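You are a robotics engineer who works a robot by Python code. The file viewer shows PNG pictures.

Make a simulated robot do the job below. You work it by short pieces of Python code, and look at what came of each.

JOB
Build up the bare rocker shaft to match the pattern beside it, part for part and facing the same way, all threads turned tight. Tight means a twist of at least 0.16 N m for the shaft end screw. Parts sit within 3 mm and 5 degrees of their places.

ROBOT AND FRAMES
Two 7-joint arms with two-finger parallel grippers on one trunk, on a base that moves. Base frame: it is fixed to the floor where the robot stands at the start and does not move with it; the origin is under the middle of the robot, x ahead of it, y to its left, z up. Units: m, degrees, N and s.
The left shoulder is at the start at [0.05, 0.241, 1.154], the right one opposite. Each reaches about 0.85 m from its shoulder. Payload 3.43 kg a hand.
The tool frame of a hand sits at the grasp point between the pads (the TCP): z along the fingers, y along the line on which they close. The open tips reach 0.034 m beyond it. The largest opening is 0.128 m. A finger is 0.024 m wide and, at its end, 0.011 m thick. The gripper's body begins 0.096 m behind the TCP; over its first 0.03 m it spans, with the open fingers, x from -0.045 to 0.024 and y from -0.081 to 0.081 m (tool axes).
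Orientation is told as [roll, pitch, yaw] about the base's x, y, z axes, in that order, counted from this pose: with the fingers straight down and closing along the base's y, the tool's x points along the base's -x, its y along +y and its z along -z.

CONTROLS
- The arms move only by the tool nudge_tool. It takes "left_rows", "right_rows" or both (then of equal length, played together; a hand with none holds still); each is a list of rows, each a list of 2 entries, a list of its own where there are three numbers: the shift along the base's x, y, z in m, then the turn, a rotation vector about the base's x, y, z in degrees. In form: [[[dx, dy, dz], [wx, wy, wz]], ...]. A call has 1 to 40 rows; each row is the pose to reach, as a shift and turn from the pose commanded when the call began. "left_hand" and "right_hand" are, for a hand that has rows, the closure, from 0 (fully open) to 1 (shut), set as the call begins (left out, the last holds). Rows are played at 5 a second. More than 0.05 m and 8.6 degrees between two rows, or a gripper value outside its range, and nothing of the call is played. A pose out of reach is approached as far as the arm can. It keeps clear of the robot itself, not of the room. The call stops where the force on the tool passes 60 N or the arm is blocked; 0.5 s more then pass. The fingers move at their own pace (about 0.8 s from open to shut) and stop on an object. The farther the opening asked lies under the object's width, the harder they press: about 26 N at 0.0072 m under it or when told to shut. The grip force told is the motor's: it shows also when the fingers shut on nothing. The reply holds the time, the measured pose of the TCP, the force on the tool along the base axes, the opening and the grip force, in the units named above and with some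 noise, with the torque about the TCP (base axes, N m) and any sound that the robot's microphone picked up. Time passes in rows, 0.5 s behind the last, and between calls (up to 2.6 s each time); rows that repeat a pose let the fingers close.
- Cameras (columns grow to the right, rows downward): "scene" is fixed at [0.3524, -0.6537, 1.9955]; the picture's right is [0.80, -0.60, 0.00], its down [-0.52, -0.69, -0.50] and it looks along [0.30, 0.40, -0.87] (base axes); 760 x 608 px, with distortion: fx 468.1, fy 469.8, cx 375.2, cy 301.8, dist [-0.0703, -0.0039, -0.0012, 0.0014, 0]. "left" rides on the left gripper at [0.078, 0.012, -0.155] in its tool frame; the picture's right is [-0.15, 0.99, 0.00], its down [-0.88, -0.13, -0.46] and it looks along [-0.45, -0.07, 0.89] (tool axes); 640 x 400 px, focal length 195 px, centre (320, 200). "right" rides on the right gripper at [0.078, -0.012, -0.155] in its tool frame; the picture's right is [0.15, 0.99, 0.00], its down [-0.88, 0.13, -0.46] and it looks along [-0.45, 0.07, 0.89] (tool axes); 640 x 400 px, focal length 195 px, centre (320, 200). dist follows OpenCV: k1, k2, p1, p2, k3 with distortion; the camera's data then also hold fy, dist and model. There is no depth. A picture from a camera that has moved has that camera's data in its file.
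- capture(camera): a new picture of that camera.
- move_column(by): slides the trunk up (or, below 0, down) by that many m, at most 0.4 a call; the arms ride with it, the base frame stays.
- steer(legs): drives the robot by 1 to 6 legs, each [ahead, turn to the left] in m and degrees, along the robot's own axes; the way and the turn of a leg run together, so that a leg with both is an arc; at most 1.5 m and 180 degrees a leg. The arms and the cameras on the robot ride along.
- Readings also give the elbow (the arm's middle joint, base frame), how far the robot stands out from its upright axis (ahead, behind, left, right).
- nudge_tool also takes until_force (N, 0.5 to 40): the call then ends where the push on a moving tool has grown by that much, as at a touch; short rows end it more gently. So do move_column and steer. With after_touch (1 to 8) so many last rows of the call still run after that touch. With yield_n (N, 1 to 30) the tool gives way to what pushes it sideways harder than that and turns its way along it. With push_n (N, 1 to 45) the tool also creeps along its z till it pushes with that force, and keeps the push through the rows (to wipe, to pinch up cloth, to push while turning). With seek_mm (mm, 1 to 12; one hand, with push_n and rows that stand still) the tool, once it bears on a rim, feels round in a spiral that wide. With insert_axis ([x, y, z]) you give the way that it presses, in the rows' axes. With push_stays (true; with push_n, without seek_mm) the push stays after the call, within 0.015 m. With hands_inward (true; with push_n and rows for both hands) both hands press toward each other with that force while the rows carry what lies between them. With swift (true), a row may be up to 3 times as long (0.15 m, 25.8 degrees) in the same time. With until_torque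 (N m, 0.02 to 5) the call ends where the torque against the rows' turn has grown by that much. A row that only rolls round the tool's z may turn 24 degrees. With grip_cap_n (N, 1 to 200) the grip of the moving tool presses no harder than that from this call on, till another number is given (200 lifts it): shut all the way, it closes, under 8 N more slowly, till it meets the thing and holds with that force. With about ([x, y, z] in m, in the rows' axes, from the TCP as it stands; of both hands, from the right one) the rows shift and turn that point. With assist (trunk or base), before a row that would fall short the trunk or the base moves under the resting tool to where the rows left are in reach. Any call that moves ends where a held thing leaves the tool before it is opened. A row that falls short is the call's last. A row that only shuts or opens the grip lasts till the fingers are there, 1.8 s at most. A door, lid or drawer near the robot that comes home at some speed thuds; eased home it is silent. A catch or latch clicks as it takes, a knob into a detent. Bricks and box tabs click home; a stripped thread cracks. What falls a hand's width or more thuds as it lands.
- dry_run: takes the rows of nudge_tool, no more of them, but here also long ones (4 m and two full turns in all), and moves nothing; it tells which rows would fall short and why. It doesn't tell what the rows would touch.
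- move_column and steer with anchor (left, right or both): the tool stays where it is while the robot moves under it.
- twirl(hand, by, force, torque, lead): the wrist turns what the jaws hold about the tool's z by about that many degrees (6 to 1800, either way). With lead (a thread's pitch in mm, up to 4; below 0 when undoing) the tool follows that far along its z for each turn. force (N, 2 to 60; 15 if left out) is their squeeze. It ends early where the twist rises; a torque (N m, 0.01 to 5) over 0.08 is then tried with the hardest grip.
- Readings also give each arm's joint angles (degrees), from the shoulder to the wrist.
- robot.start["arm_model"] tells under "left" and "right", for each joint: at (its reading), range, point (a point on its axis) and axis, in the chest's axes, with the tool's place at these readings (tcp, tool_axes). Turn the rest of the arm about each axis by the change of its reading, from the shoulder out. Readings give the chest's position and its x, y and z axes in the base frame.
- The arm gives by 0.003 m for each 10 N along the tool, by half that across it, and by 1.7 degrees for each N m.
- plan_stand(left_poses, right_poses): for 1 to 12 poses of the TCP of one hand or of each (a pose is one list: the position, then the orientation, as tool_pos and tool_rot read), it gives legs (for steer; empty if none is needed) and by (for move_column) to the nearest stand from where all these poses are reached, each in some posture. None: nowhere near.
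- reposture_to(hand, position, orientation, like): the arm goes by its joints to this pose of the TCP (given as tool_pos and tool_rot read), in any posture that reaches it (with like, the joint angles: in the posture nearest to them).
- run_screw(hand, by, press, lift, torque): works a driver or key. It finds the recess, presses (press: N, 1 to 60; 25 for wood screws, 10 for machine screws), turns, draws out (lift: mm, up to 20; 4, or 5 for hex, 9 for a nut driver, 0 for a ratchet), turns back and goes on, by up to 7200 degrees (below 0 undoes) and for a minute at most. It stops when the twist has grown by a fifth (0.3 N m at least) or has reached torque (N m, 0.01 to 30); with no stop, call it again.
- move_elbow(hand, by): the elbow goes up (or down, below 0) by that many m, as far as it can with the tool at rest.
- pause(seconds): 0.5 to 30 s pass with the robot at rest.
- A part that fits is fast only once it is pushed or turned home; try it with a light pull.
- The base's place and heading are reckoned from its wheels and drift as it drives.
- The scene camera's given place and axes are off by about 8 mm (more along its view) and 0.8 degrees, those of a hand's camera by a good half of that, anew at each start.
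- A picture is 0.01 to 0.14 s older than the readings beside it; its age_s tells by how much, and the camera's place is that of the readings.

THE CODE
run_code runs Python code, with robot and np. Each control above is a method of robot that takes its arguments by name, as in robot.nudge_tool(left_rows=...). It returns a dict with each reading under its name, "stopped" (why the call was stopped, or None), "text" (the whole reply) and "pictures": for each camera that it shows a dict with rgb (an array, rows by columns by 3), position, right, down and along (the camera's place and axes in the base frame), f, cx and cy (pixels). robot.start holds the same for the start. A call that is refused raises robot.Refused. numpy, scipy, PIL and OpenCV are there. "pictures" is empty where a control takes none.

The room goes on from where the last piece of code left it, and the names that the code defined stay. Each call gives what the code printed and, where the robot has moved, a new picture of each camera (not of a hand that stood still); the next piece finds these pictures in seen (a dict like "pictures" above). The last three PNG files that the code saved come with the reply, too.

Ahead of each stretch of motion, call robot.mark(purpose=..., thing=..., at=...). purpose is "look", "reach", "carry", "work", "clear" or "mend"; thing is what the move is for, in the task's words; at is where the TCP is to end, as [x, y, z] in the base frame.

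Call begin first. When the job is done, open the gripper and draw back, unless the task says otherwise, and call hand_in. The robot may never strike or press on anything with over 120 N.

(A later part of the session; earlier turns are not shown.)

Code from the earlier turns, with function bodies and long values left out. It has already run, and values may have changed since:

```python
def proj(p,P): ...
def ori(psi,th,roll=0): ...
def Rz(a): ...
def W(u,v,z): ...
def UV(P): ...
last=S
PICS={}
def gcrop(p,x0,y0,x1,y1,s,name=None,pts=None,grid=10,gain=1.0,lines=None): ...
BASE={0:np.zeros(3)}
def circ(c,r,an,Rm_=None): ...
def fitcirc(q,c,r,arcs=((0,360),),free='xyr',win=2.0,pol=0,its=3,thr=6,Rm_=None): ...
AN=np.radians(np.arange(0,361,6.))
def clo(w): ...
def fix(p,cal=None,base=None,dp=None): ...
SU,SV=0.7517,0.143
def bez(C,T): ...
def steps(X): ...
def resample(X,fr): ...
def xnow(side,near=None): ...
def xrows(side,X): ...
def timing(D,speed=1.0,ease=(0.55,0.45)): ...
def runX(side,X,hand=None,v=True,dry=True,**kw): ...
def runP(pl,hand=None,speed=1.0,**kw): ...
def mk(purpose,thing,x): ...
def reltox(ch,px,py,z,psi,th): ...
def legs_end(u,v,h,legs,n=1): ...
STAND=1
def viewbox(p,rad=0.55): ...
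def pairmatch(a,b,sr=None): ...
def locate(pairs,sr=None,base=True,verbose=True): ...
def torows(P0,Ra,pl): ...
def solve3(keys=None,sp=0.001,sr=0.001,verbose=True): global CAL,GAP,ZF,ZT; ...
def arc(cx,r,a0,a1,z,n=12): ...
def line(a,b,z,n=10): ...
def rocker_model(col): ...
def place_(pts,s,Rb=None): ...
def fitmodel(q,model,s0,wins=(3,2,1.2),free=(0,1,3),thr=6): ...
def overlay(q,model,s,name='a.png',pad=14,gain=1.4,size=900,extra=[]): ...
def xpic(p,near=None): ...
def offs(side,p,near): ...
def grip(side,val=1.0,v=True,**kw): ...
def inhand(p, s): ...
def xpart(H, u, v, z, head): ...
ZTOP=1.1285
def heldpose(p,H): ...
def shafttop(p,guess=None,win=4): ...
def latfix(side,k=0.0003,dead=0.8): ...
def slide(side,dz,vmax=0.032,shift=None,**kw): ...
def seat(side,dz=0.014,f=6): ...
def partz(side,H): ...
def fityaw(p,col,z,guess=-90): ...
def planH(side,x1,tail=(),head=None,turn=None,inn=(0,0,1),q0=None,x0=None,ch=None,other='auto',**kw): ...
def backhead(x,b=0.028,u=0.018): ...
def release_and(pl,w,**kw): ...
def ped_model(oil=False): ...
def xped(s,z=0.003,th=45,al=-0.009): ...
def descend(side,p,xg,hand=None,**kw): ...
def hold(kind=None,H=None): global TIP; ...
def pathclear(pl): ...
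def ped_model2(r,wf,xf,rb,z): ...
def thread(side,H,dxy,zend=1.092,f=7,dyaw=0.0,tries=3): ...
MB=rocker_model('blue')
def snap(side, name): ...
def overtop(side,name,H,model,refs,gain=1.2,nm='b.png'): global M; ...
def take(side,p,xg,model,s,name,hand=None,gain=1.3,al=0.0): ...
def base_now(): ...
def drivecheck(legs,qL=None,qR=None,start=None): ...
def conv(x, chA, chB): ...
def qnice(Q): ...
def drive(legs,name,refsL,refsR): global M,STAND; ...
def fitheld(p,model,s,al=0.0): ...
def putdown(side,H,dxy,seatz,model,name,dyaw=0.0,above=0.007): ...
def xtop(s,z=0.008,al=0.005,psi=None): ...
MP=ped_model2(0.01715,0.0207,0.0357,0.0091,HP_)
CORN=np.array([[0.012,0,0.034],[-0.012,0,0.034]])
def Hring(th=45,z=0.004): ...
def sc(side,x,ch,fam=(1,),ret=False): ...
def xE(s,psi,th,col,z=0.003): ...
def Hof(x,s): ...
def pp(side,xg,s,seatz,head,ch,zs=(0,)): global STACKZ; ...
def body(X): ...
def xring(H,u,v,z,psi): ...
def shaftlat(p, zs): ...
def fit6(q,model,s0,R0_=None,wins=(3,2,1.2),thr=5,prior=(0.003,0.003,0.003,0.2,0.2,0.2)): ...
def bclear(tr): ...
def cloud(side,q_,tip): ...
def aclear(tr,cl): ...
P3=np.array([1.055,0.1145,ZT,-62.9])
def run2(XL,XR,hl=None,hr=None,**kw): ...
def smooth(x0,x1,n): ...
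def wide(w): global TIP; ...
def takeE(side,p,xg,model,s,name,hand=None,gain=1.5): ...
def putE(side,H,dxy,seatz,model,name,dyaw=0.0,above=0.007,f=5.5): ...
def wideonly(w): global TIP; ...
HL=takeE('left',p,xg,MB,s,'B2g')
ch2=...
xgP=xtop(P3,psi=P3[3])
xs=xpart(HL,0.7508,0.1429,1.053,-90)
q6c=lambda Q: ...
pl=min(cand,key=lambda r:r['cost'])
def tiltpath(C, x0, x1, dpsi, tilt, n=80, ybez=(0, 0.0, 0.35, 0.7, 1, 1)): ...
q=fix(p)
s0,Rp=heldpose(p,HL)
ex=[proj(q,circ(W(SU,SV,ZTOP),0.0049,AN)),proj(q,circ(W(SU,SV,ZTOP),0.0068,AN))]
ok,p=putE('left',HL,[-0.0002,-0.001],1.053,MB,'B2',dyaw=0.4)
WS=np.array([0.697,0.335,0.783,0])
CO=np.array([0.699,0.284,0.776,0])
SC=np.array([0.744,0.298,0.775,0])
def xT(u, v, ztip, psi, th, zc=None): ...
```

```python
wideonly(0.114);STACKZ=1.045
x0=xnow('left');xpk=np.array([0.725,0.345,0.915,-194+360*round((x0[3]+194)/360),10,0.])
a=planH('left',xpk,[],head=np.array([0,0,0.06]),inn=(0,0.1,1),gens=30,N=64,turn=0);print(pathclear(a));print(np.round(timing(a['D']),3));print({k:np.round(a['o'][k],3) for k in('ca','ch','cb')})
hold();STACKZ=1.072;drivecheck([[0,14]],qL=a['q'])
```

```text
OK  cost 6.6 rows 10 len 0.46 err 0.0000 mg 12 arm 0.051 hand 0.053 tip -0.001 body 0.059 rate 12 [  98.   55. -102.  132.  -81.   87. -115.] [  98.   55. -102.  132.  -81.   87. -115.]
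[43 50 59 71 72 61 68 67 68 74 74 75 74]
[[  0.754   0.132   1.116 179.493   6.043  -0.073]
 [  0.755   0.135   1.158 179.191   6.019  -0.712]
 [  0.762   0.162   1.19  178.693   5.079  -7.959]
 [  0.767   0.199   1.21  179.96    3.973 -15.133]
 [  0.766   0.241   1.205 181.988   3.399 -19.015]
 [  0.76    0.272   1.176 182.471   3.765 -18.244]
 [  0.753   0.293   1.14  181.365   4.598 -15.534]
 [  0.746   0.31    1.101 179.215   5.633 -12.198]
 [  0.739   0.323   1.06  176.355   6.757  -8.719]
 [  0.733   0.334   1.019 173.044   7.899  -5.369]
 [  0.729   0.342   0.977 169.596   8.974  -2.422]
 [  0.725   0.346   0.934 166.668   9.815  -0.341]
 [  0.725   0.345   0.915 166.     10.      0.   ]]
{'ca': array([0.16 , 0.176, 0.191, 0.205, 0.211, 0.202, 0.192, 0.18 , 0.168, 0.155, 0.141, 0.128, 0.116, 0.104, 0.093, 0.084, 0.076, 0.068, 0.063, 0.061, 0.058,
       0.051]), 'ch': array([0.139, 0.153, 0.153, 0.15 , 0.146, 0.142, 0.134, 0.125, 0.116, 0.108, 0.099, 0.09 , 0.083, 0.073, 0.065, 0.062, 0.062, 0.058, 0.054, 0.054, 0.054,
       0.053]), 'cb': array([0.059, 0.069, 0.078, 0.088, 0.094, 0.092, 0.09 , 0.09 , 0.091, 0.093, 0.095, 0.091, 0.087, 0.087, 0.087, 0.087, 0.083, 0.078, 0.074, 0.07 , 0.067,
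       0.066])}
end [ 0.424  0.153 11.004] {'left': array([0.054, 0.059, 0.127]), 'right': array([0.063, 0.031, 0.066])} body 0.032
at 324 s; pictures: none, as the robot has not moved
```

```python
mk('clear','blue rocker',xpk)
release_and(a,0.114)
drivecheck([[0,14]])
mk('reach','pedestal',xgP)
drive([[0,14]],'B6',['B4L','PkL','B2t','L4b','B2s'],['R3h','R3g','B3t','B2t'])
print(xnow('left'),xnow('right'))
p=PICS['B6R'];s,e,n=fitmodel(fix(p),MP,P3,wins=(4,2.5,1.5,1.2));print(s,e,n);overlay(fix(p),MP,s)
```

```text
t 327.4 stopped: None
left [0.7246 0.3449 0.9165] [0.2, 10.2, 3.6] F [ 0.5 -0.8 -0.6] M [-0.02, 0.02, -0.01] w 0.1141 g 0.1 q [  99.   55. -102.  132.  -80.   88. -115.] el [0.69 0.63 1.18]
base [0.3576, 0.272, 13.9] chest z 1.1576 []
  q-pred [ 1.  0. -0.  0.  1.  0.  0.]
end [ 0.424  0.153 11.004] {'left': array([0.055, 0.059, 0.128]), 'right': array([0.064, 0.032, 0.066])} body 0.032
t 329.0 stopped: None
left [0.6704 0.4118 0.9159] [0.2, 10.1, 17.4] F [ 0.9 -0.2  0.3] M [-0.01, -0.02, 0.0] w 0.1141 g 0.1 q [  99.   55. -102.  132.  -80.   88. -115.] el [0.57 0.67 1.18]
right [1.0555 0.1054 0.845 ] [0.0, -0.4, 134.1] F [ 0.8  0.8 -0.7] M [-0.03, 0.02, 0.02] w 0.0326 g 0.1 q [ 82.  17. -90.  49. -94.  83. 106.] el [ 0.83 -0.08  1.12]
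base [0.3533, 0.2696, 28.0] chest z 1.1584 []
{('B6L', 'B4L'): (43, 0.11), ('B6L', 'PkL'): (43, 0.2), ('B6L', 'B2t'): (34, 0.48), ('B6L', 'L4b'): (24, 0.15), ('B6L', 'B2s'): (34, 0.97), ('B6R', 'R3h'): (6, 0.33), ('B6R', 'R3g'): (8, 0.48), ('B6R', 'B3t'): (94, 0.14), ('B6R', 'B2t'): (57, 0.17)}
B6L [ 1.   0.3  0.8 -3.9 -1.5 -0.7]
B6R [-1.  -0.3  0.2 -0.   1.1  1.9]
BASE [ 0.0059  0.0023 -0.3092]
base [ 0.426  0.154 10.401  1.158] stands out [0.68, 0.28, 0.547, 0.372]
[  0.6715   0.4115   0.9159 179.89    10.1492   0.2575] [  1.0555   0.1033   0.8451 -63.4514  -0.4414   0.0302]
[  1.0554   0.1145   0.7613 -62.6422] 0.11 76
at 329 s; pictures: scene, right, left, a.png
```

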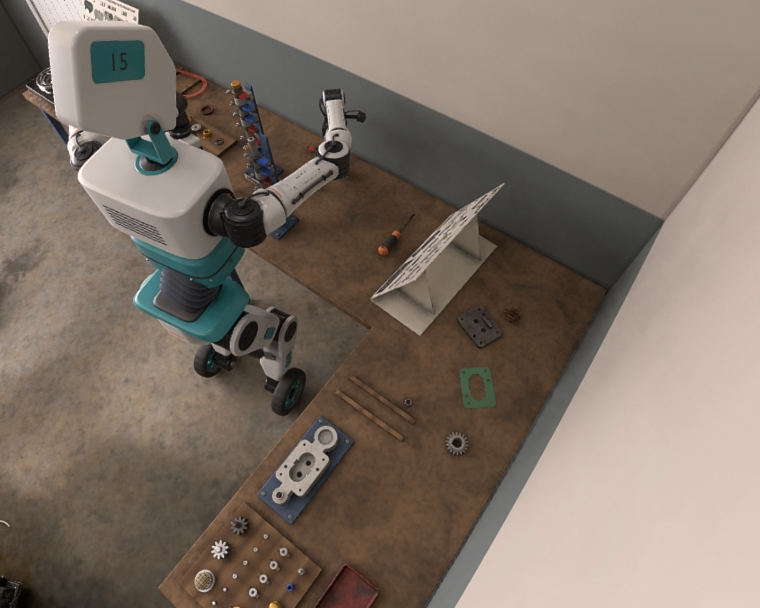

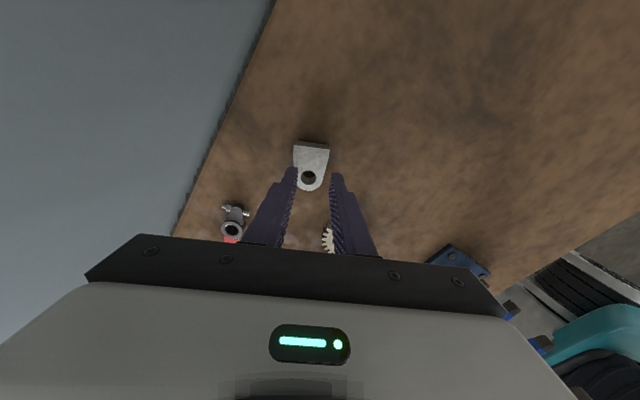

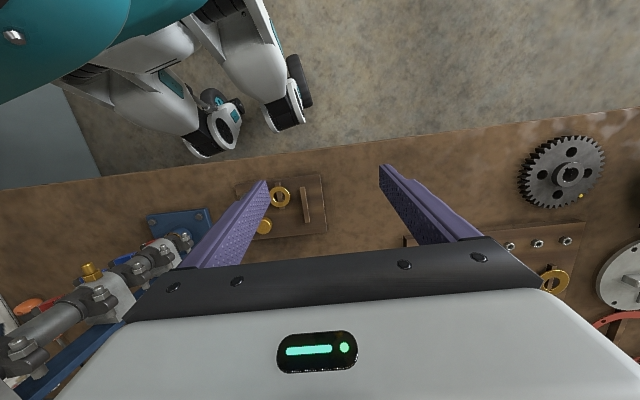

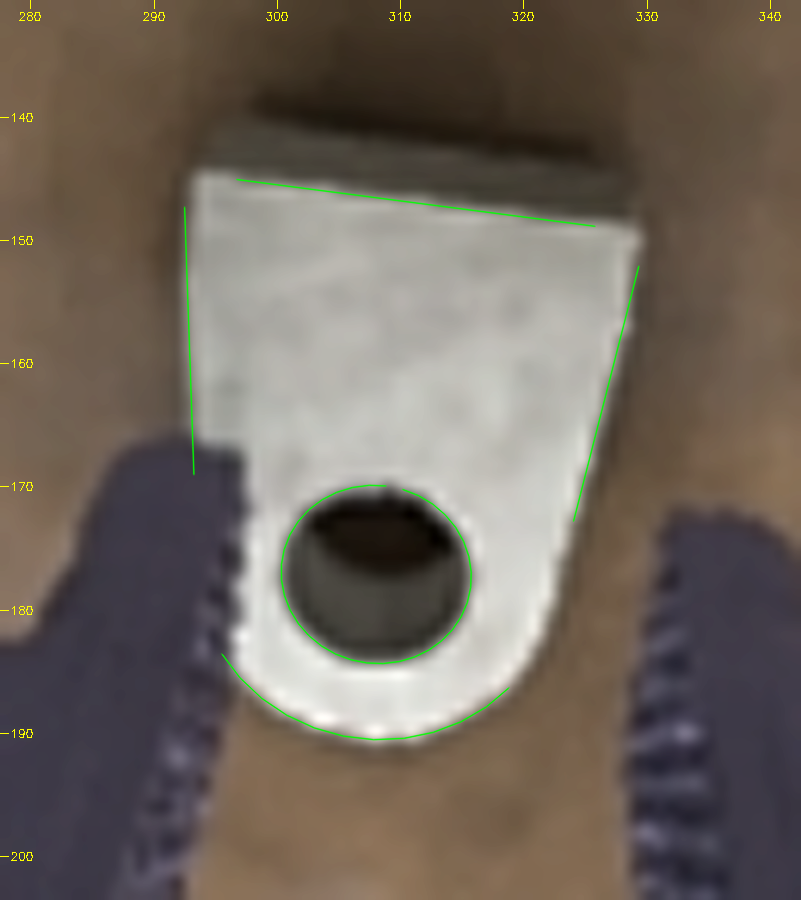

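```python
def descend(side,p,xg,hand=None,**kw):
    d=offs(side,p,xg[3]);x0=xnow(side,xg[3]);x1=xg+d
    C=np.array([x0,np.r_[x1[:2],x0[2]*0.8+x1[2]*0.2,x1[3:]],np.r_[x1[:2],x0[2]*0.4+x1[2]*0.6,x1[3:]],x1]);D=bez(C,30)
    fr=np.array([0.3,0.62,0.85,0.96,1.0]) if hand is None else np.array([0.04,0.12,0.25,0.45,0.7,0.89,0.975,1.0])
    if steps(D).sum()>2.8:fr=np.r_[np.linspace(0,0.88,int(steps(D).sum()+2))[1:],0.97,1]
    return runX(side,resample(D,fr),hand,**kw)
hold();xg=xtop(s,z=0.006,al=0.005);print(offs('right',p,xg[3]),xg)
HR=takeE('right',p,xg,MP,s,'P3g',hand=clo(0.056),gain=1.2)
hold('ped',HR);STACKZ=1.071
xt=xpart(HR,0.7512,0.1430,ZTOP+0.014,0);xs=xpart(HR,0.7512,0.1430,1.071,0)
pl=planH('right',xt,[xs],head=np.array([0,0,0.035]),inn=(0.3,-1,0.7),gens=30,N=64,qcost=q6c);print(pathclear(pl));print({k:np.round(pl['o'][k],3) for k in('ca','ch','cb')})
```

```text
[ 0.0015 -0.0007 -0.0004 -0.0341  0.0431 -0.0388] [  1.0577   0.1101   0.7999 -62.6422   0.       0.    ]
t 332.3 stopped: None
right [1.0593 0.1086 0.8014] [-0.2, 0.0, 135.0] F [ 0.3 -0.1  0. ] M [0.04, 0.0, -0.02] w 0.0368 g 26.1 q [ 78.  13. -91.  42. -95.  79. 103.] el [ 0.82 -0.07  1.1 ]
base [0.3533, 0.2695, 28.0] chest z 1.1584 []
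held [  1.0566   0.1139   0.7613 -63.0308] 0.17 78 in tool [-0.0054 -0.      0.0391] planned [-0.005   0.      0.0386] yaw-psi -0.4
OK  cost 10.1 rows 15 len 0.53 err 0.0000 mg 11 arm 0.052 hand 0.037 tip -0.001 body 0.063 rate 13 [128.  26. -84. 102. -50. 103.  93.] [123.  28. -88. 112. -57.  94.  97.]
[ 25  51  66  83  88  93 101 112 127 147 136 132 102  70  58  42  21  14]
{'ca': array([0.075, 0.09 , 0.104, 0.108, 0.104, 0.093, 0.081, 0.064, 0.053, 0.052, 0.064, 0.078, 0.093, 0.111, 0.13 , 0.145, 0.156, 0.166, 0.174, 0.18 , 0.182,
       0.173, 0.137, 0.101]), 'ch': array([0.037, 0.048, 0.059, 0.071, 0.085, 0.101, 0.095, 0.092, 0.09 , 0.085, 0.079, 0.063, 0.059, 0.057, 0.067, 0.083, 0.098, 0.117, 0.134, 0.149, 0.157,
       0.15 , 0.115, 0.08 ]), 'cb': array([0.063, 0.066, 0.07 , 0.073, 0.078, 0.082, 0.088, 0.094, 0.1  , 0.108, 0.116, 0.123, 0.13 , 0.134, 0.134, 0.132, 0.128, 0.121, 0.112, 0.101, 0.09 ,
       0.08 , 0.082, 0.084])}
at 332 s; pictures: scene, right, a.png
```

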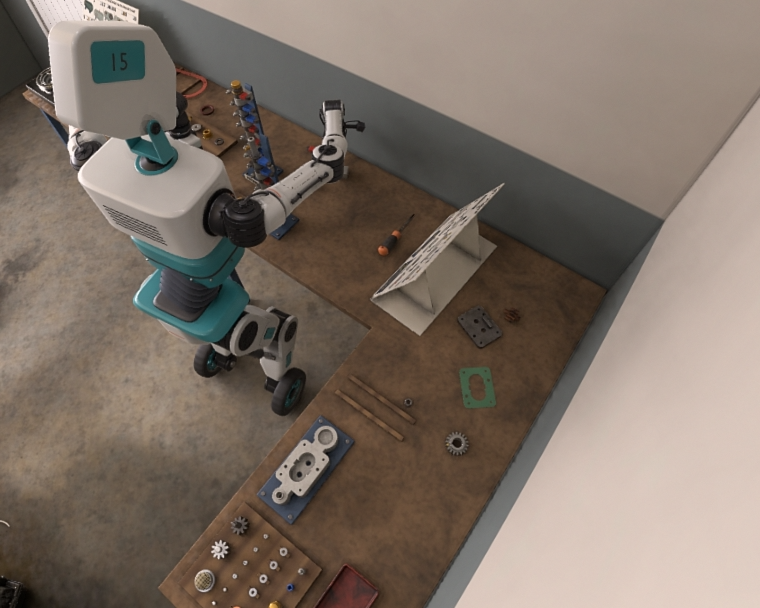

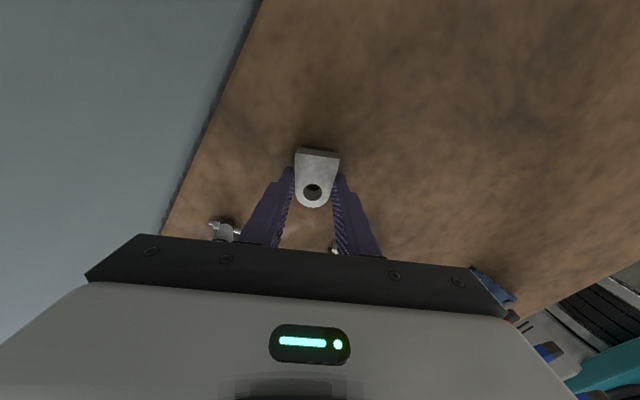

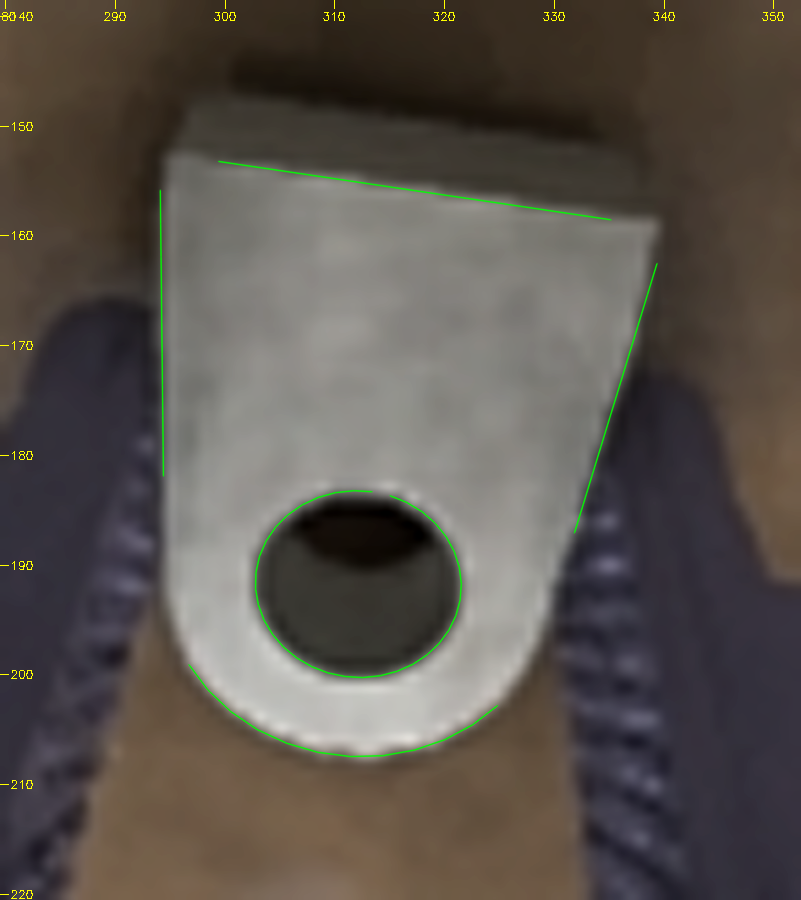

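```python
mk('carry','pedestal',xs)
runP(pl)
p,s0,s1=overtop('right','P3t',HR,MP,['B3t','P1t','O7t','B2t'])
q=fix(p);print(partz('right',HR),'lag',np.round((xpic(p)-xt)[:3],4),'raw',np.round(UV(Rz(BASE[STAND][2])@np.array(last['right_tool_pos'])+[*BASE[STAND][:2],0])-xt[:3],4),p['dp'])
print(shaftlat(p,[1.1,1.09,1.08]))
ex=[proj(q,circ(W(SU,SV,ZTOP),0.0049,AN))]+[proj(q,np.array([W(SU,SV+d,z) for z in(1.128,1.07)])) for d in(-0.009,0.009)]+[proj(q,circ(W(SU,SV,1.0715),0.015,AN))]
overlay(q,MP,s1,'a.png',extra=ex,pad=36)
```

```text
t 336.3 stopped: None
right [0.7569 0.1421 1.1799] [-0.1, 0.0, -162.1] F [ 0.   0.4 -1.4] M [0.02, 0.0, 0.01] w 0.0368 g 25.6 q [128.  26. -83. 103. -51. 103.  94.] el [ 0.76 -0.15  1.33]
base [0.3533, 0.2695, 28.0] chest z 1.158 []
  q-pred [-1.  0.  1.  0. -0.  0.  0.]
{('P3t', 'B3t'): (203, 0.12), ('P3t', 'P1t'): (129, 0.19), ('P3t', 'O7t'): (113, 0.17), ('P3t', 'B2t'): (140, 0.11)}
P3t [-0.8 -0.3  1.1 -3.3  0.5  1.6]
BASE [ 0.0059  0.0023 -0.3092]
part [ 0.749   0.1413  1.1406 -0.0211] refit [0.7493 0.1415 1.1406 0.0519] 0.2 76
[ 0.7511  0.1427  1.1416 -0.0169] lag [-0.0021 -0.0016 -0.0019] raw [ 0.0003 -0.0008 -0.0017] [-0.0008 -0.0003  0.0011 -0.0033  0.0005  0.0016]
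(array([-0.05,  1.  ]), [(np.float64(-8.2), np.float64(6.2)), (np.float64(-7.0), np.float64(8.5)), (np.float64(-8.2), np.float64(10.5))])
at 336 s; pictures: scene, right, b.png, a.png
```

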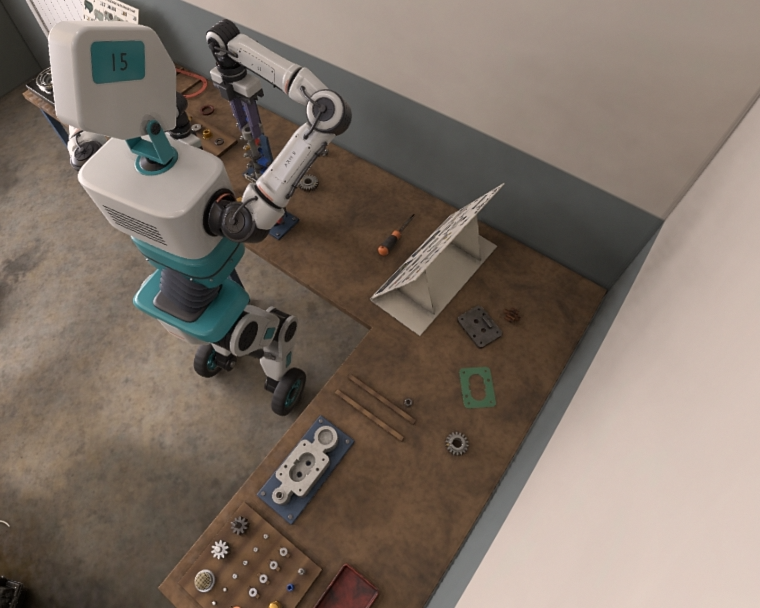

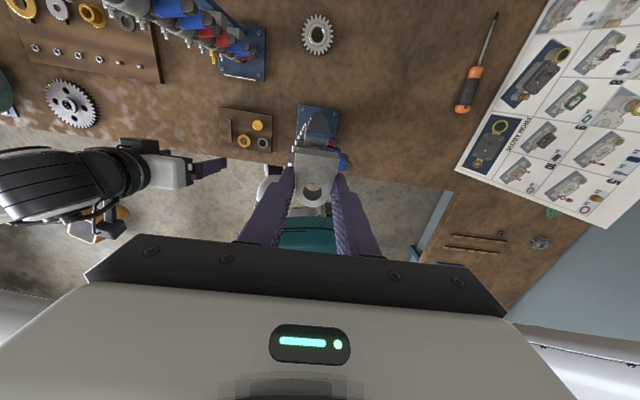

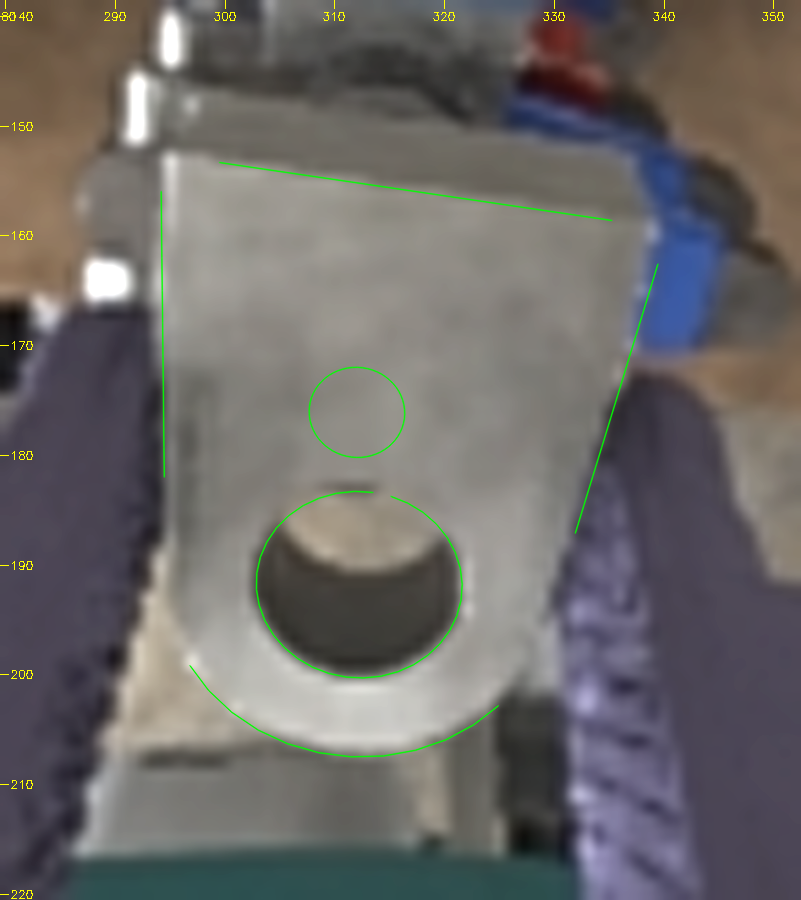

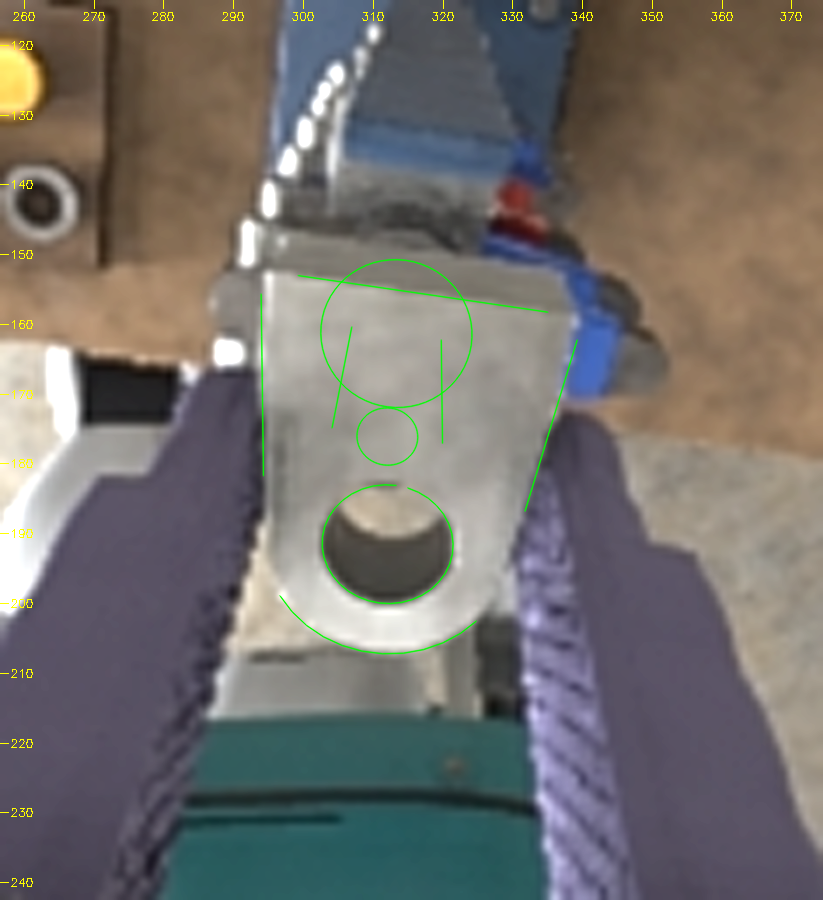

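```python
ok=thread('right',HR,[0.0007,0.0008],f=5.5,tries=3,zend=1.098)
p=snap('right','P3v');q=fix(p);s0,Rp=heldpose(p,HR);P,w,e,n,L=fit6(q,MP,s0,Rp,wins=(2,1.5,1.2));print(ok,s0,P,w,e,n)
overlay(q,MP,s0,'a.png',extra=[proj(q,circ(W(SU,SV,ZTOP),0.0049,AN))],pad=30)
if ok:
    slide('right',partz('right',HR)[2]-1.0715-0.007);seat('right',0.016);print('seated',partz('right',HR))
    p=snap('right','P3s');s0,Rp=heldpose(p,HR);overlay(fix(p),MP,s0,'b.png',pad=35)
```

```text
t 338.2 stopped: stopped in row 7 (right hand): the force on the tool changed by as much as was asked; the commanded pose now lies on the row's line, as far along as the tool got
right [0.7569 0.1429 1.1603] [-0.2, 0.0, -162.2] F [ 0.4  0.2 -0.2] M [-0.01, -0.03, 0.02] w 0.0368 g 26.2 q [126.  26. -84. 105. -53. 101.  95.] el [ 0.77 -0.15  1.33]
base [0.3533, 0.2695, 28.0] chest z 1.1579 []
   part [ 0.7519  0.1431  1.1205 -0.0916]
t 339.3 stopped: stopped in row 2 (right hand): the force on the tool changed by as much as was asked; the commanded pose now lies on the row's line, as far along as the tool got
right [0.7569 0.1429 1.1602] [-0.2, 0.0, -162.2] F [ 0.1 -0.4  1. ] M [0.02, -0.01, 0.01] w 0.0368 g 26.2 q [126.  26. -84. 105. -53. 101.  95.] el [ 0.77 -0.15  1.33]
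base [0.3533, 0.2695, 28.0] chest z 1.1579 []
   part [ 0.752   0.1431  1.1205 -0.091 ]
t 340.3 stopped: stopped in row 2 (right hand): the force on the tool changed by as much as was asked; the commanded pose now lies on the row's line, as far along as the tool got
right [0.7569 0.1429 1.16  ] [-0.2, 0.1, -162.2] F [ 0.9  0.  -0.4] M [-0.02, 0.0, -0.03] w 0.0368 g 26.3 q [126.  26. -84. 105. -53. 101.  95.] el [ 0.77 -0.15  1.33]
base [0.3533, 0.2695, 28.0] chest z 1.1579 []
   part [ 0.752   0.1431  1.1203 -0.0925]
False [ 0.752   0.1431  1.1203 -0.0967] [0.7522 0.1444 1.1208] [ 2.8469  1.0492 -0.2275] 0.17 78
at 340 s; pictures: scene, right, a.png
```

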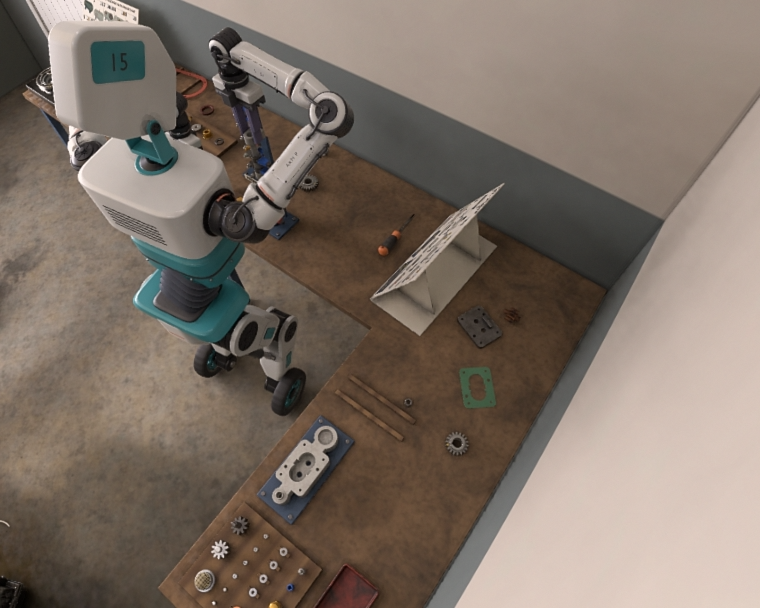

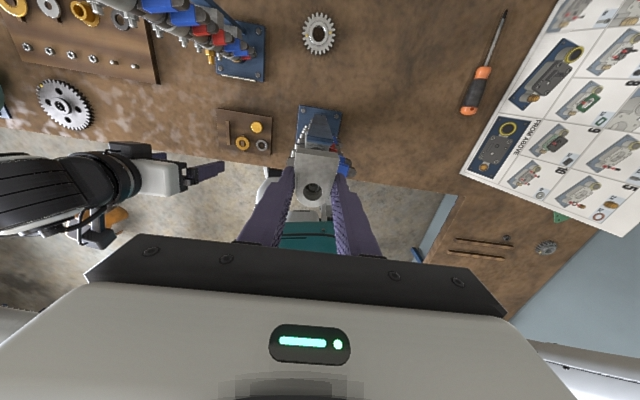

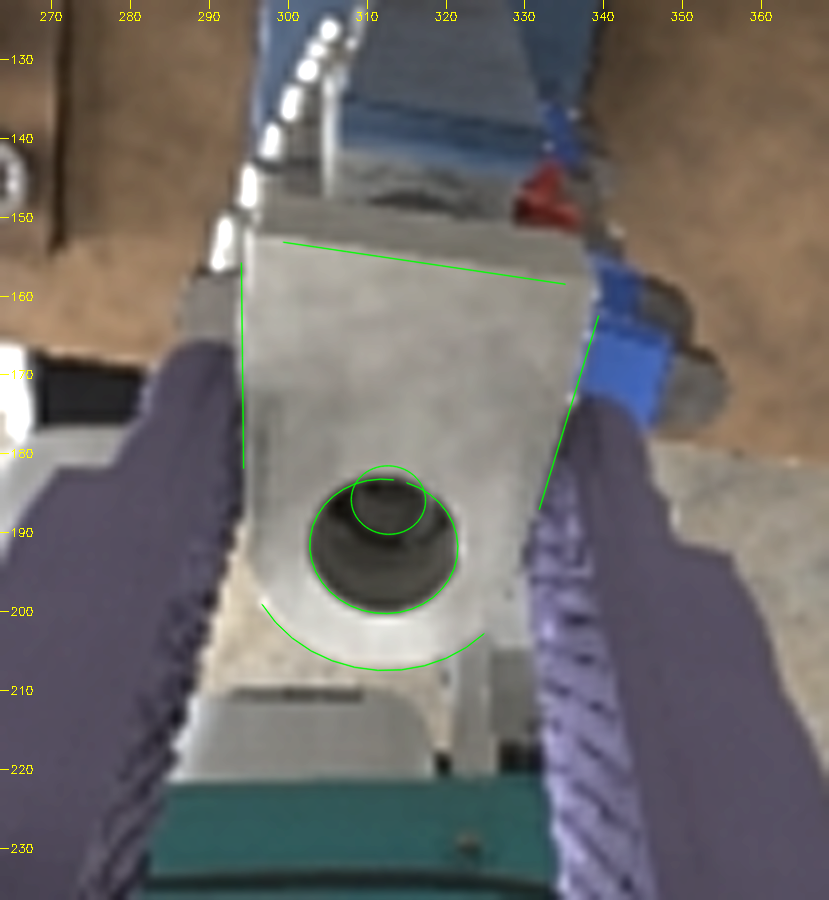

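```python
gcrop(p,298,176,328,206,28,'a.png',gain=2.6,grid=5)
c,r_,e,n=fitcirc(q,W(SU-0.001,SV,ZTOP),0.0051,arcs=((150,250),),pol=1,win=2.5,free='xy',its=3);print(UV(c),e,n)
gcrop(PICS['P1s'],305,15,365,85,13,'b.png',gain=1.2,grid=10)
gcrop(PICS['R3s'],305,0,385,90,10,'c.png',gain=1.2,grid=10)
```

```text
[0.7497 0.143  1.1285] 0.10789043369521059 20
at 340 s; pictures: a.png, b.png, c.png
```

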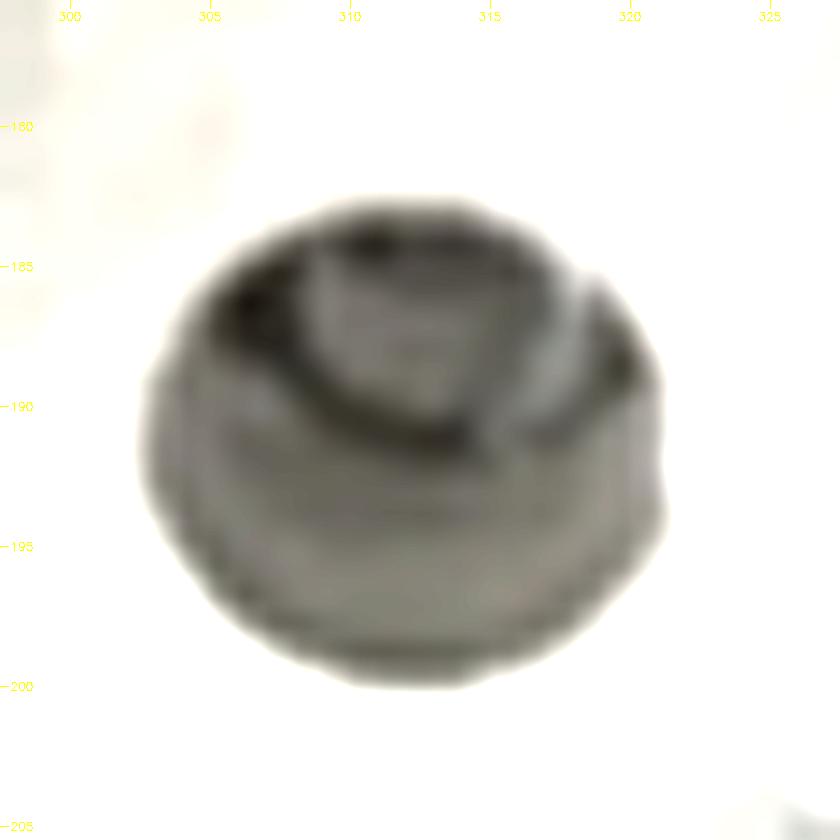

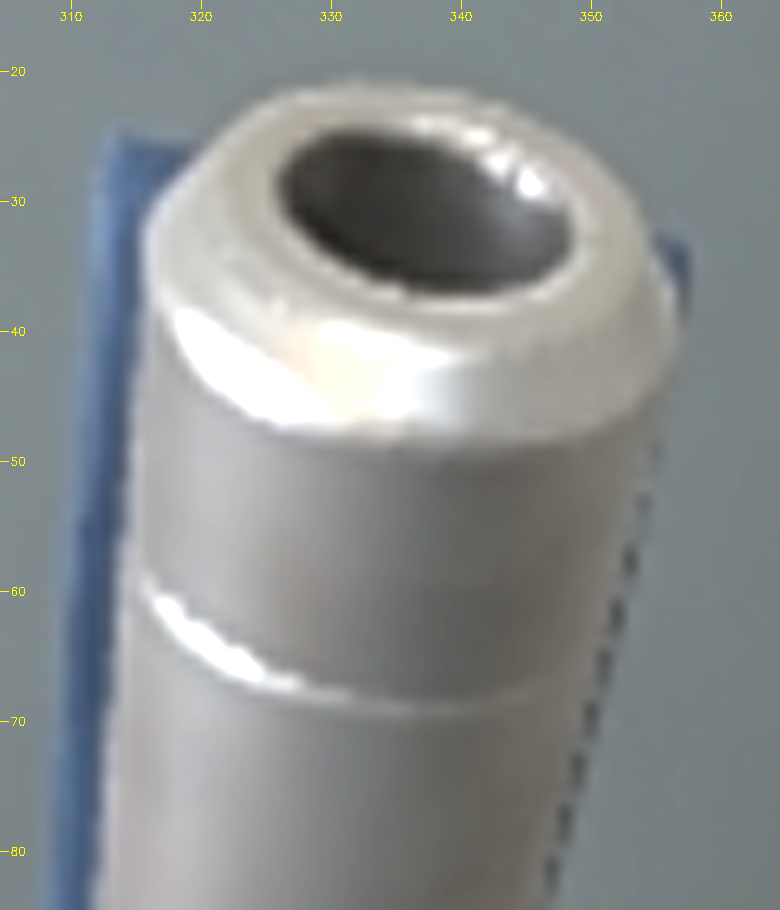

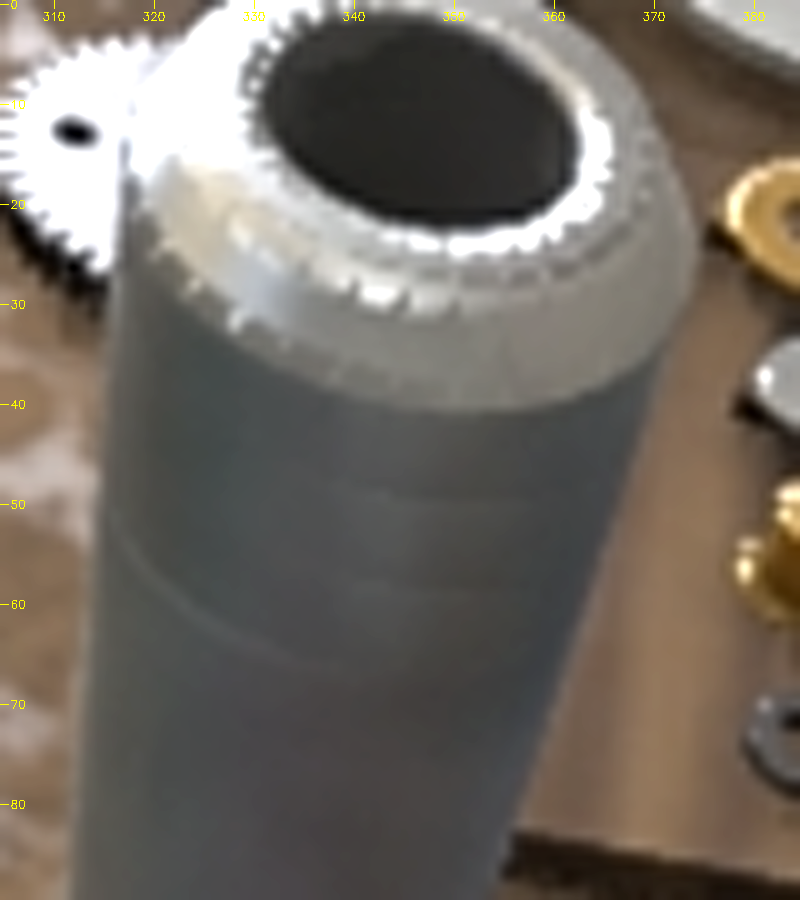

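```python
def rethread(side,H,dxy,zend,f=5.5):
    s=partz(side,H);x0=xnow(side);dz=s[2]-zend;sh_=np.r_[dxy,0,0,0,0]
    zs=np.r_[-0.0005,np.linspace(0,dz,int(np.ceil(dz/0.005))+1)[1:]]
    r=runX(side,[x0+sh_+[0,0,-z,0,0,0] for z in zs],until_force=f,dry=False);print('   part',partz(side,H));return r['stopped'] is None
ok=rethread('right',HR,[-0.0011,0.0001],1.098)
if not ok and partz('right',HR)[2]<1.115:ok=thread('right',HR,latfix('right',0.0004,0.5)[:2],f=6,tries=1,zend=1.098)
p=snap('right','P3v');q=fix(p);s0,Rp=heldpose(p,HR);overlay(q,MP,s0,'a.png',pad=30)
if ok:
    slide('right',partz('right',HR)[2]-1.0715-0.007);seat('right',0.016);print('seated',partz('right',HR))
    p=snap('right','P3s');s0,Rp=heldpose(p,HR);overlay(fix(p),MP,s0,'b.png',pad=35)
```

```text
t 341.5 stopped: stopped in row 3 (right hand): the force on the tool changed by as much as was asked; the commanded pose now lies on the row's line, as far along as the tool got
right [0.7571 0.1431 1.16  ] [-0.2, 0.0, -162.2] F [ 0.6 -1.3  0.4] M [0.03, 0.02, 0.02] w 0.0368 g 26.6 q [126.  26. -84. 105. -53. 101.  95.] el [ 0.77 -0.15  1.33]
base [0.3533, 0.2695, 28.0] chest z 1.158 []
   part [ 0.7521  0.1433  1.1203 -0.0889]
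at 341 s; pictures: scene, a.png
```

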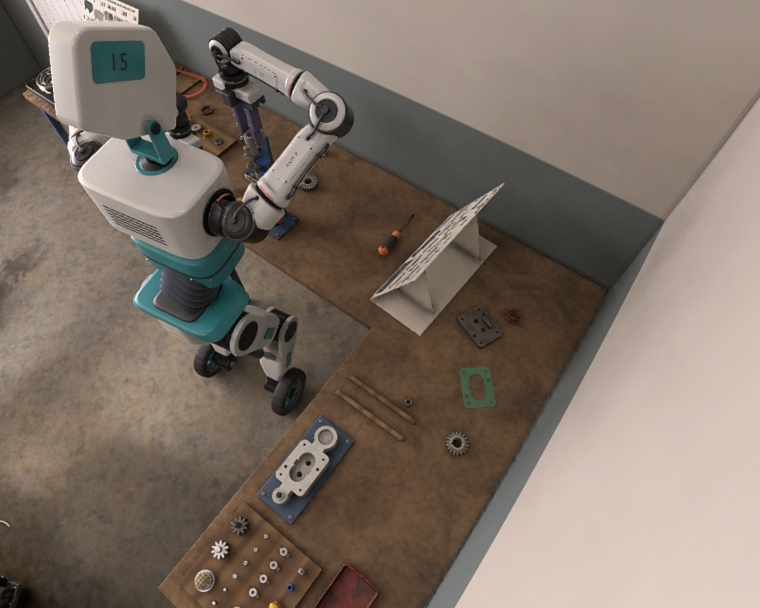

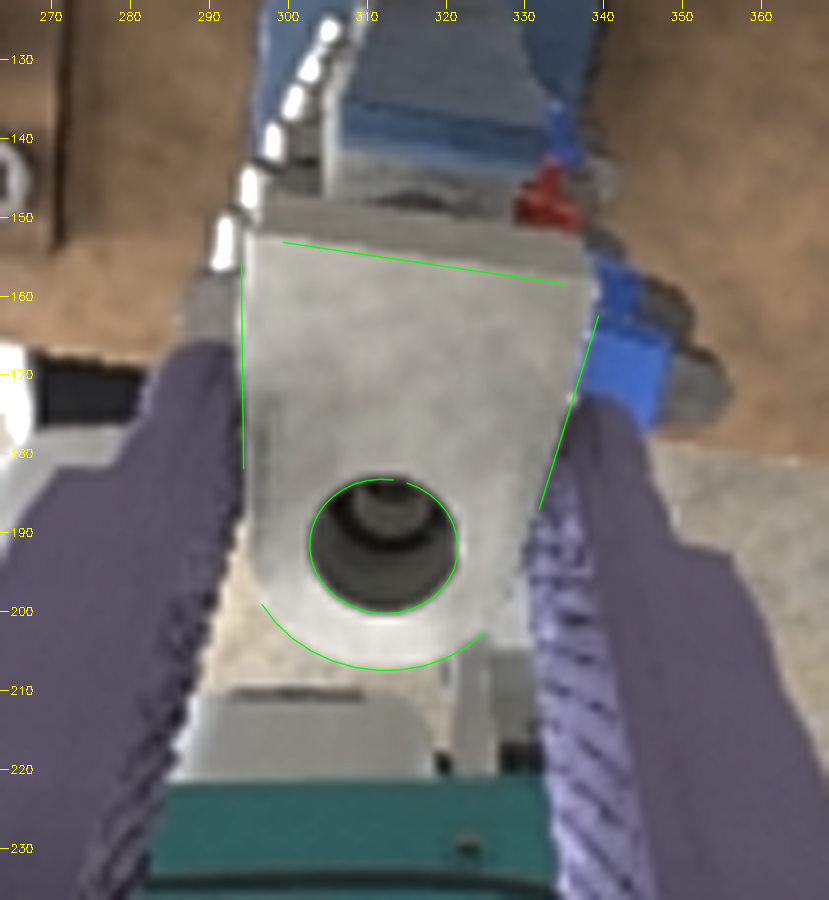

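```python
def rethread(side,H,dxy,zend,f=5.5,lift=0.003):
    s=partz(side,H);x0=xnow(side);dz=s[2]-zend;sh_=np.r_[dxy,0,0,0,0]
    zs=np.r_[-lift,-lift*0.7,np.linspace(0,dz,int(np.ceil(dz/0.005))+1)[1:]]
    r=runX(side,[x0+sh_+[0,0,-z,0,0,0] for z in zs],until_force=f,dry=False);print('   part',partz(side,H));return r['stopped'] is None
ok=rethread('right',HR,[-0.0008,-0.0003],1.098)
if not ok and partz('right',HR)[2]<1.115:ok=thread('right',HR,latfix('right',0.0004,0.5)[:2],f=6,tries=1,zend=1.098)
p=snap('right','P3v');q=fix(p);s0,Rp=heldpose(p,HR);overlay(q,MP,s0,'a.png',pad=30)
if ok:
    slide('right',partz('right',HR)[2]-1.0715-0.007);seat('right',0.016);print('seated',partz('right',HR))
    p=snap('right','P3s');s0,Rp=heldpose(p,HR);overlay(fix(p),MP,s0,'b.png',pad=35)
```

```text
t 342.9 stopped: stopped in row 4 (right hand): the force on the tool changed by as much as was asked; the commanded pose now lies on the row's line, as far along as the tool got
right [0.7566 0.1429 1.1599] [0.0, 0.5, -162.3] F [ 2.9 -1.5  0.1] M [-0.04, -0.09, -0.03] w 0.0368 g 26.4 q [126.  26. -84. 106. -53. 101.  95.] el [ 0.77 -0.15  1.33]
base [0.3533, 0.2695, 28.0] chest z 1.1579 []
   part [ 0.7519  0.1434  1.1195 -0.1317]
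at 343 s; pictures: scene, a.png
```

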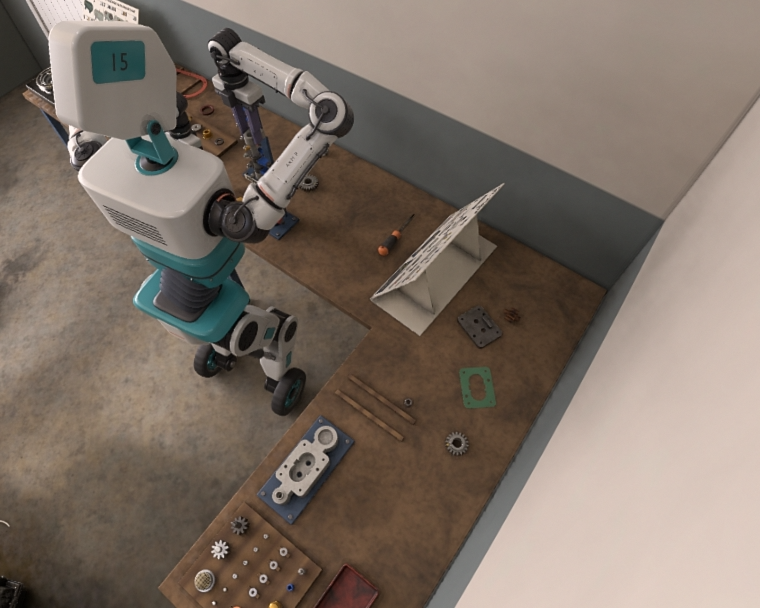

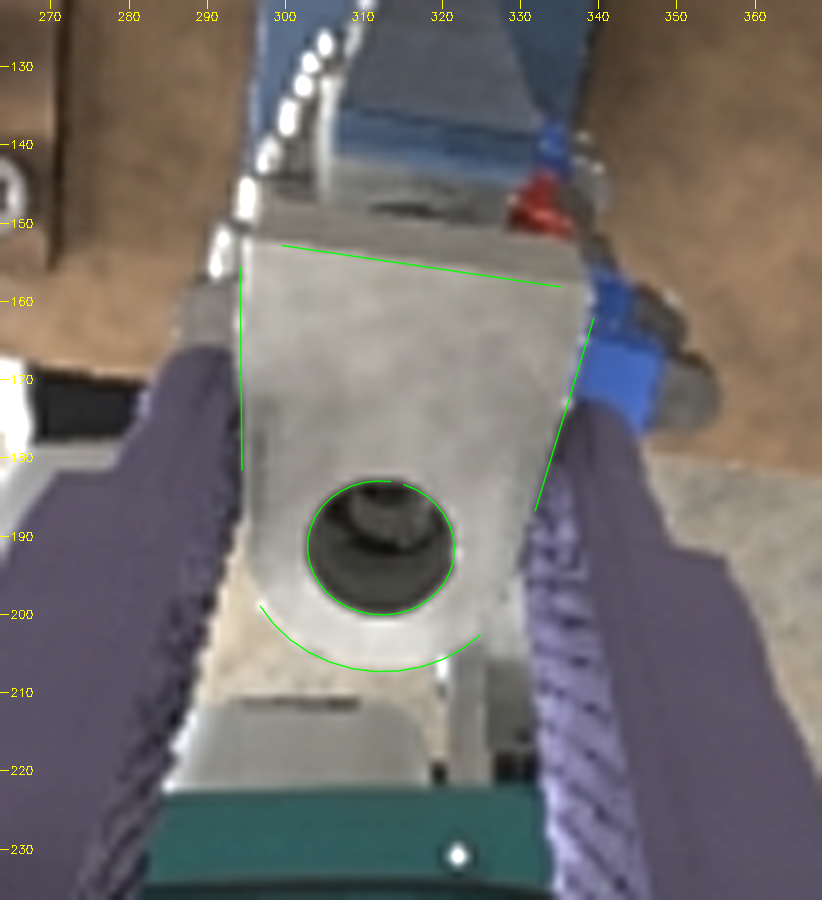

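```python
ok=rethread('right',HR,[0.0015,-0.0009],1.098,lift=0.0025)
if not ok and partz('right',HR)[2]<1.115:ok=thread('right',HR,latfix('right',0.0004,0.5)[:2],f=6,tries=1,zend=1.098)
p=snap('right','P3v');q=fix(p);s0,Rp=heldpose(p,HR);overlay(q,MP,s0,'a.png',pad=30)
if ok:
    slide('right',partz('right',HR)[2]-1.0715-0.007);seat('right',0.016);print('seated',partz('right',HR))
    p=snap('right','P3s');s0,Rp=heldpose(p,HR);overlay(fix(p),MP,s0,'b.png',pad=35)
```

```text
t 344.3 stopped: stopped in row 5 (right hand): the force on the tool changed by as much as was asked; the commanded pose now lies on the row's line, as far along as the tool got
right [0.7573 0.1429 1.1598] [-0.4, -0.1, -162.3] F [ 0.7 -0.5  0.6] M [0.01, -0.02, 0.01] w 0.0368 g 25.6 q [126.  26. -84. 105. -53. 101.  95.] el [ 0.77 -0.15  1.33]
base [0.3533, 0.2696, 28.0] chest z 1.1579 []
   part [ 0.7522  0.1431  1.1203 -0.1521]
at 344 s; pictures: scene, a.png
```

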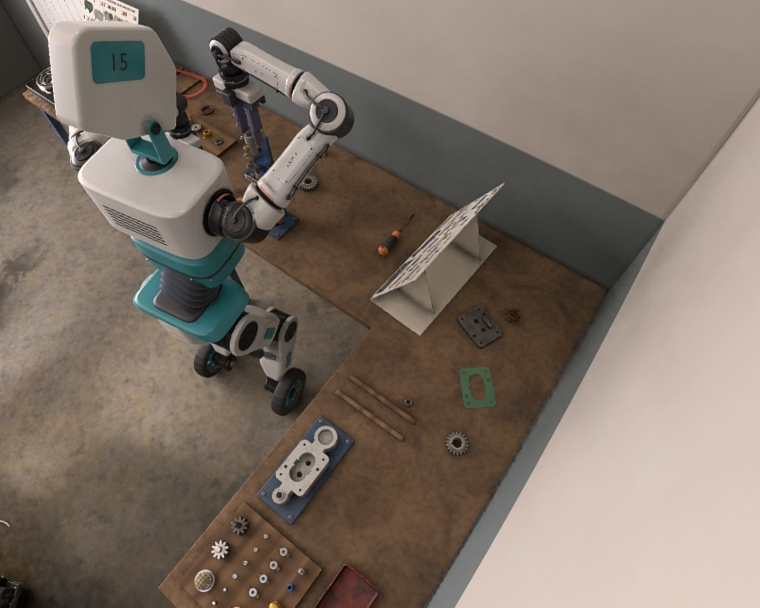

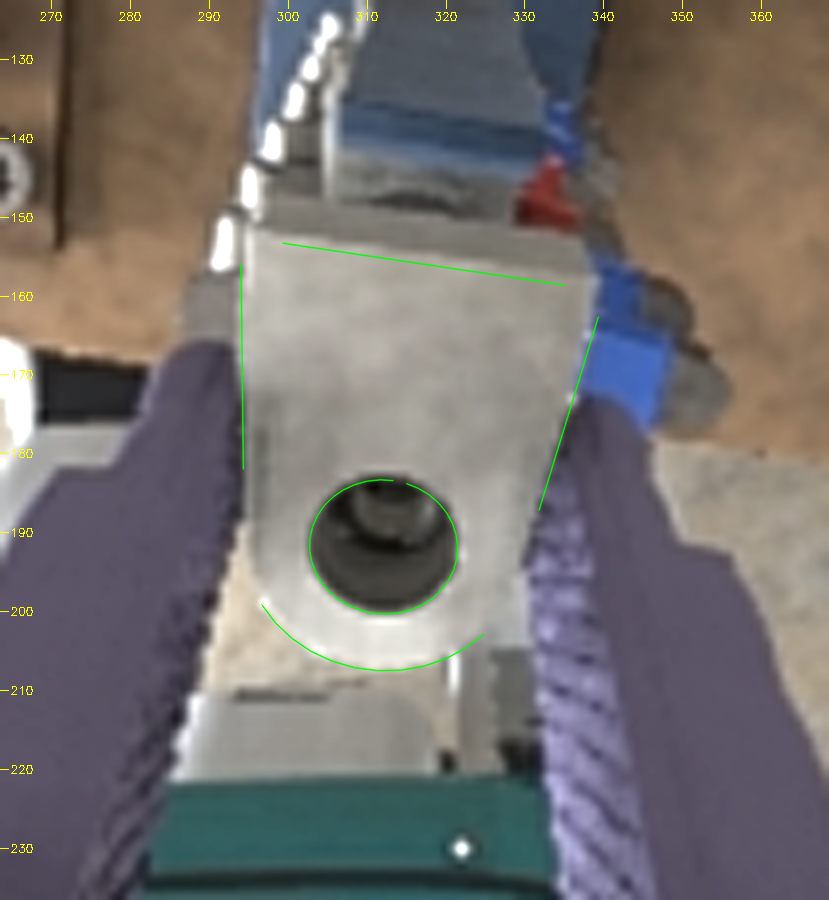

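```python
x0=xnow('right');d=np.array([0.0013,-0.0018])
X=[x0+np.r_[d*f,-z,0,0,0] for f,z in[(0.25,0.001),(0.6,0.0015),(1.0,0.002),(1.0,0.003),(0.8,0.006),(0.7,0.0105),(0.7,0.015),(0.7,0.019),(0.7,0.022)]]
r=runX('right',X,until_force=9,dry=False);ok=r['stopped'] is None;print(partz('right',HR))
p=snap('right','P3v');q=fix(p);s0,Rp=heldpose(p,HR);overlay(q,MP,s0,'a.png',pad=30)
```

```text
t 346.0 stopped: stopped in row 6 (right hand): the force on the tool changed by as much as was asked; the commanded pose now lies on the row's line, as far along as the tool got
right [0.7587 0.1411 1.1587] [-0.9, -0.2, -162.3] F [-0.3  3.1 -0.2] M [0.1, 0.06, -0.01] w 0.0368 g 25.9 q [125.  27. -84. 106. -53. 101.  95.] el [ 0.77 -0.16  1.32]
base [0.3533, 0.2695, 28.0] chest z 1.1579 []
[ 0.7531  0.1425  1.1193 -0.2249]
at 346 s; pictures: scene, a.png
```

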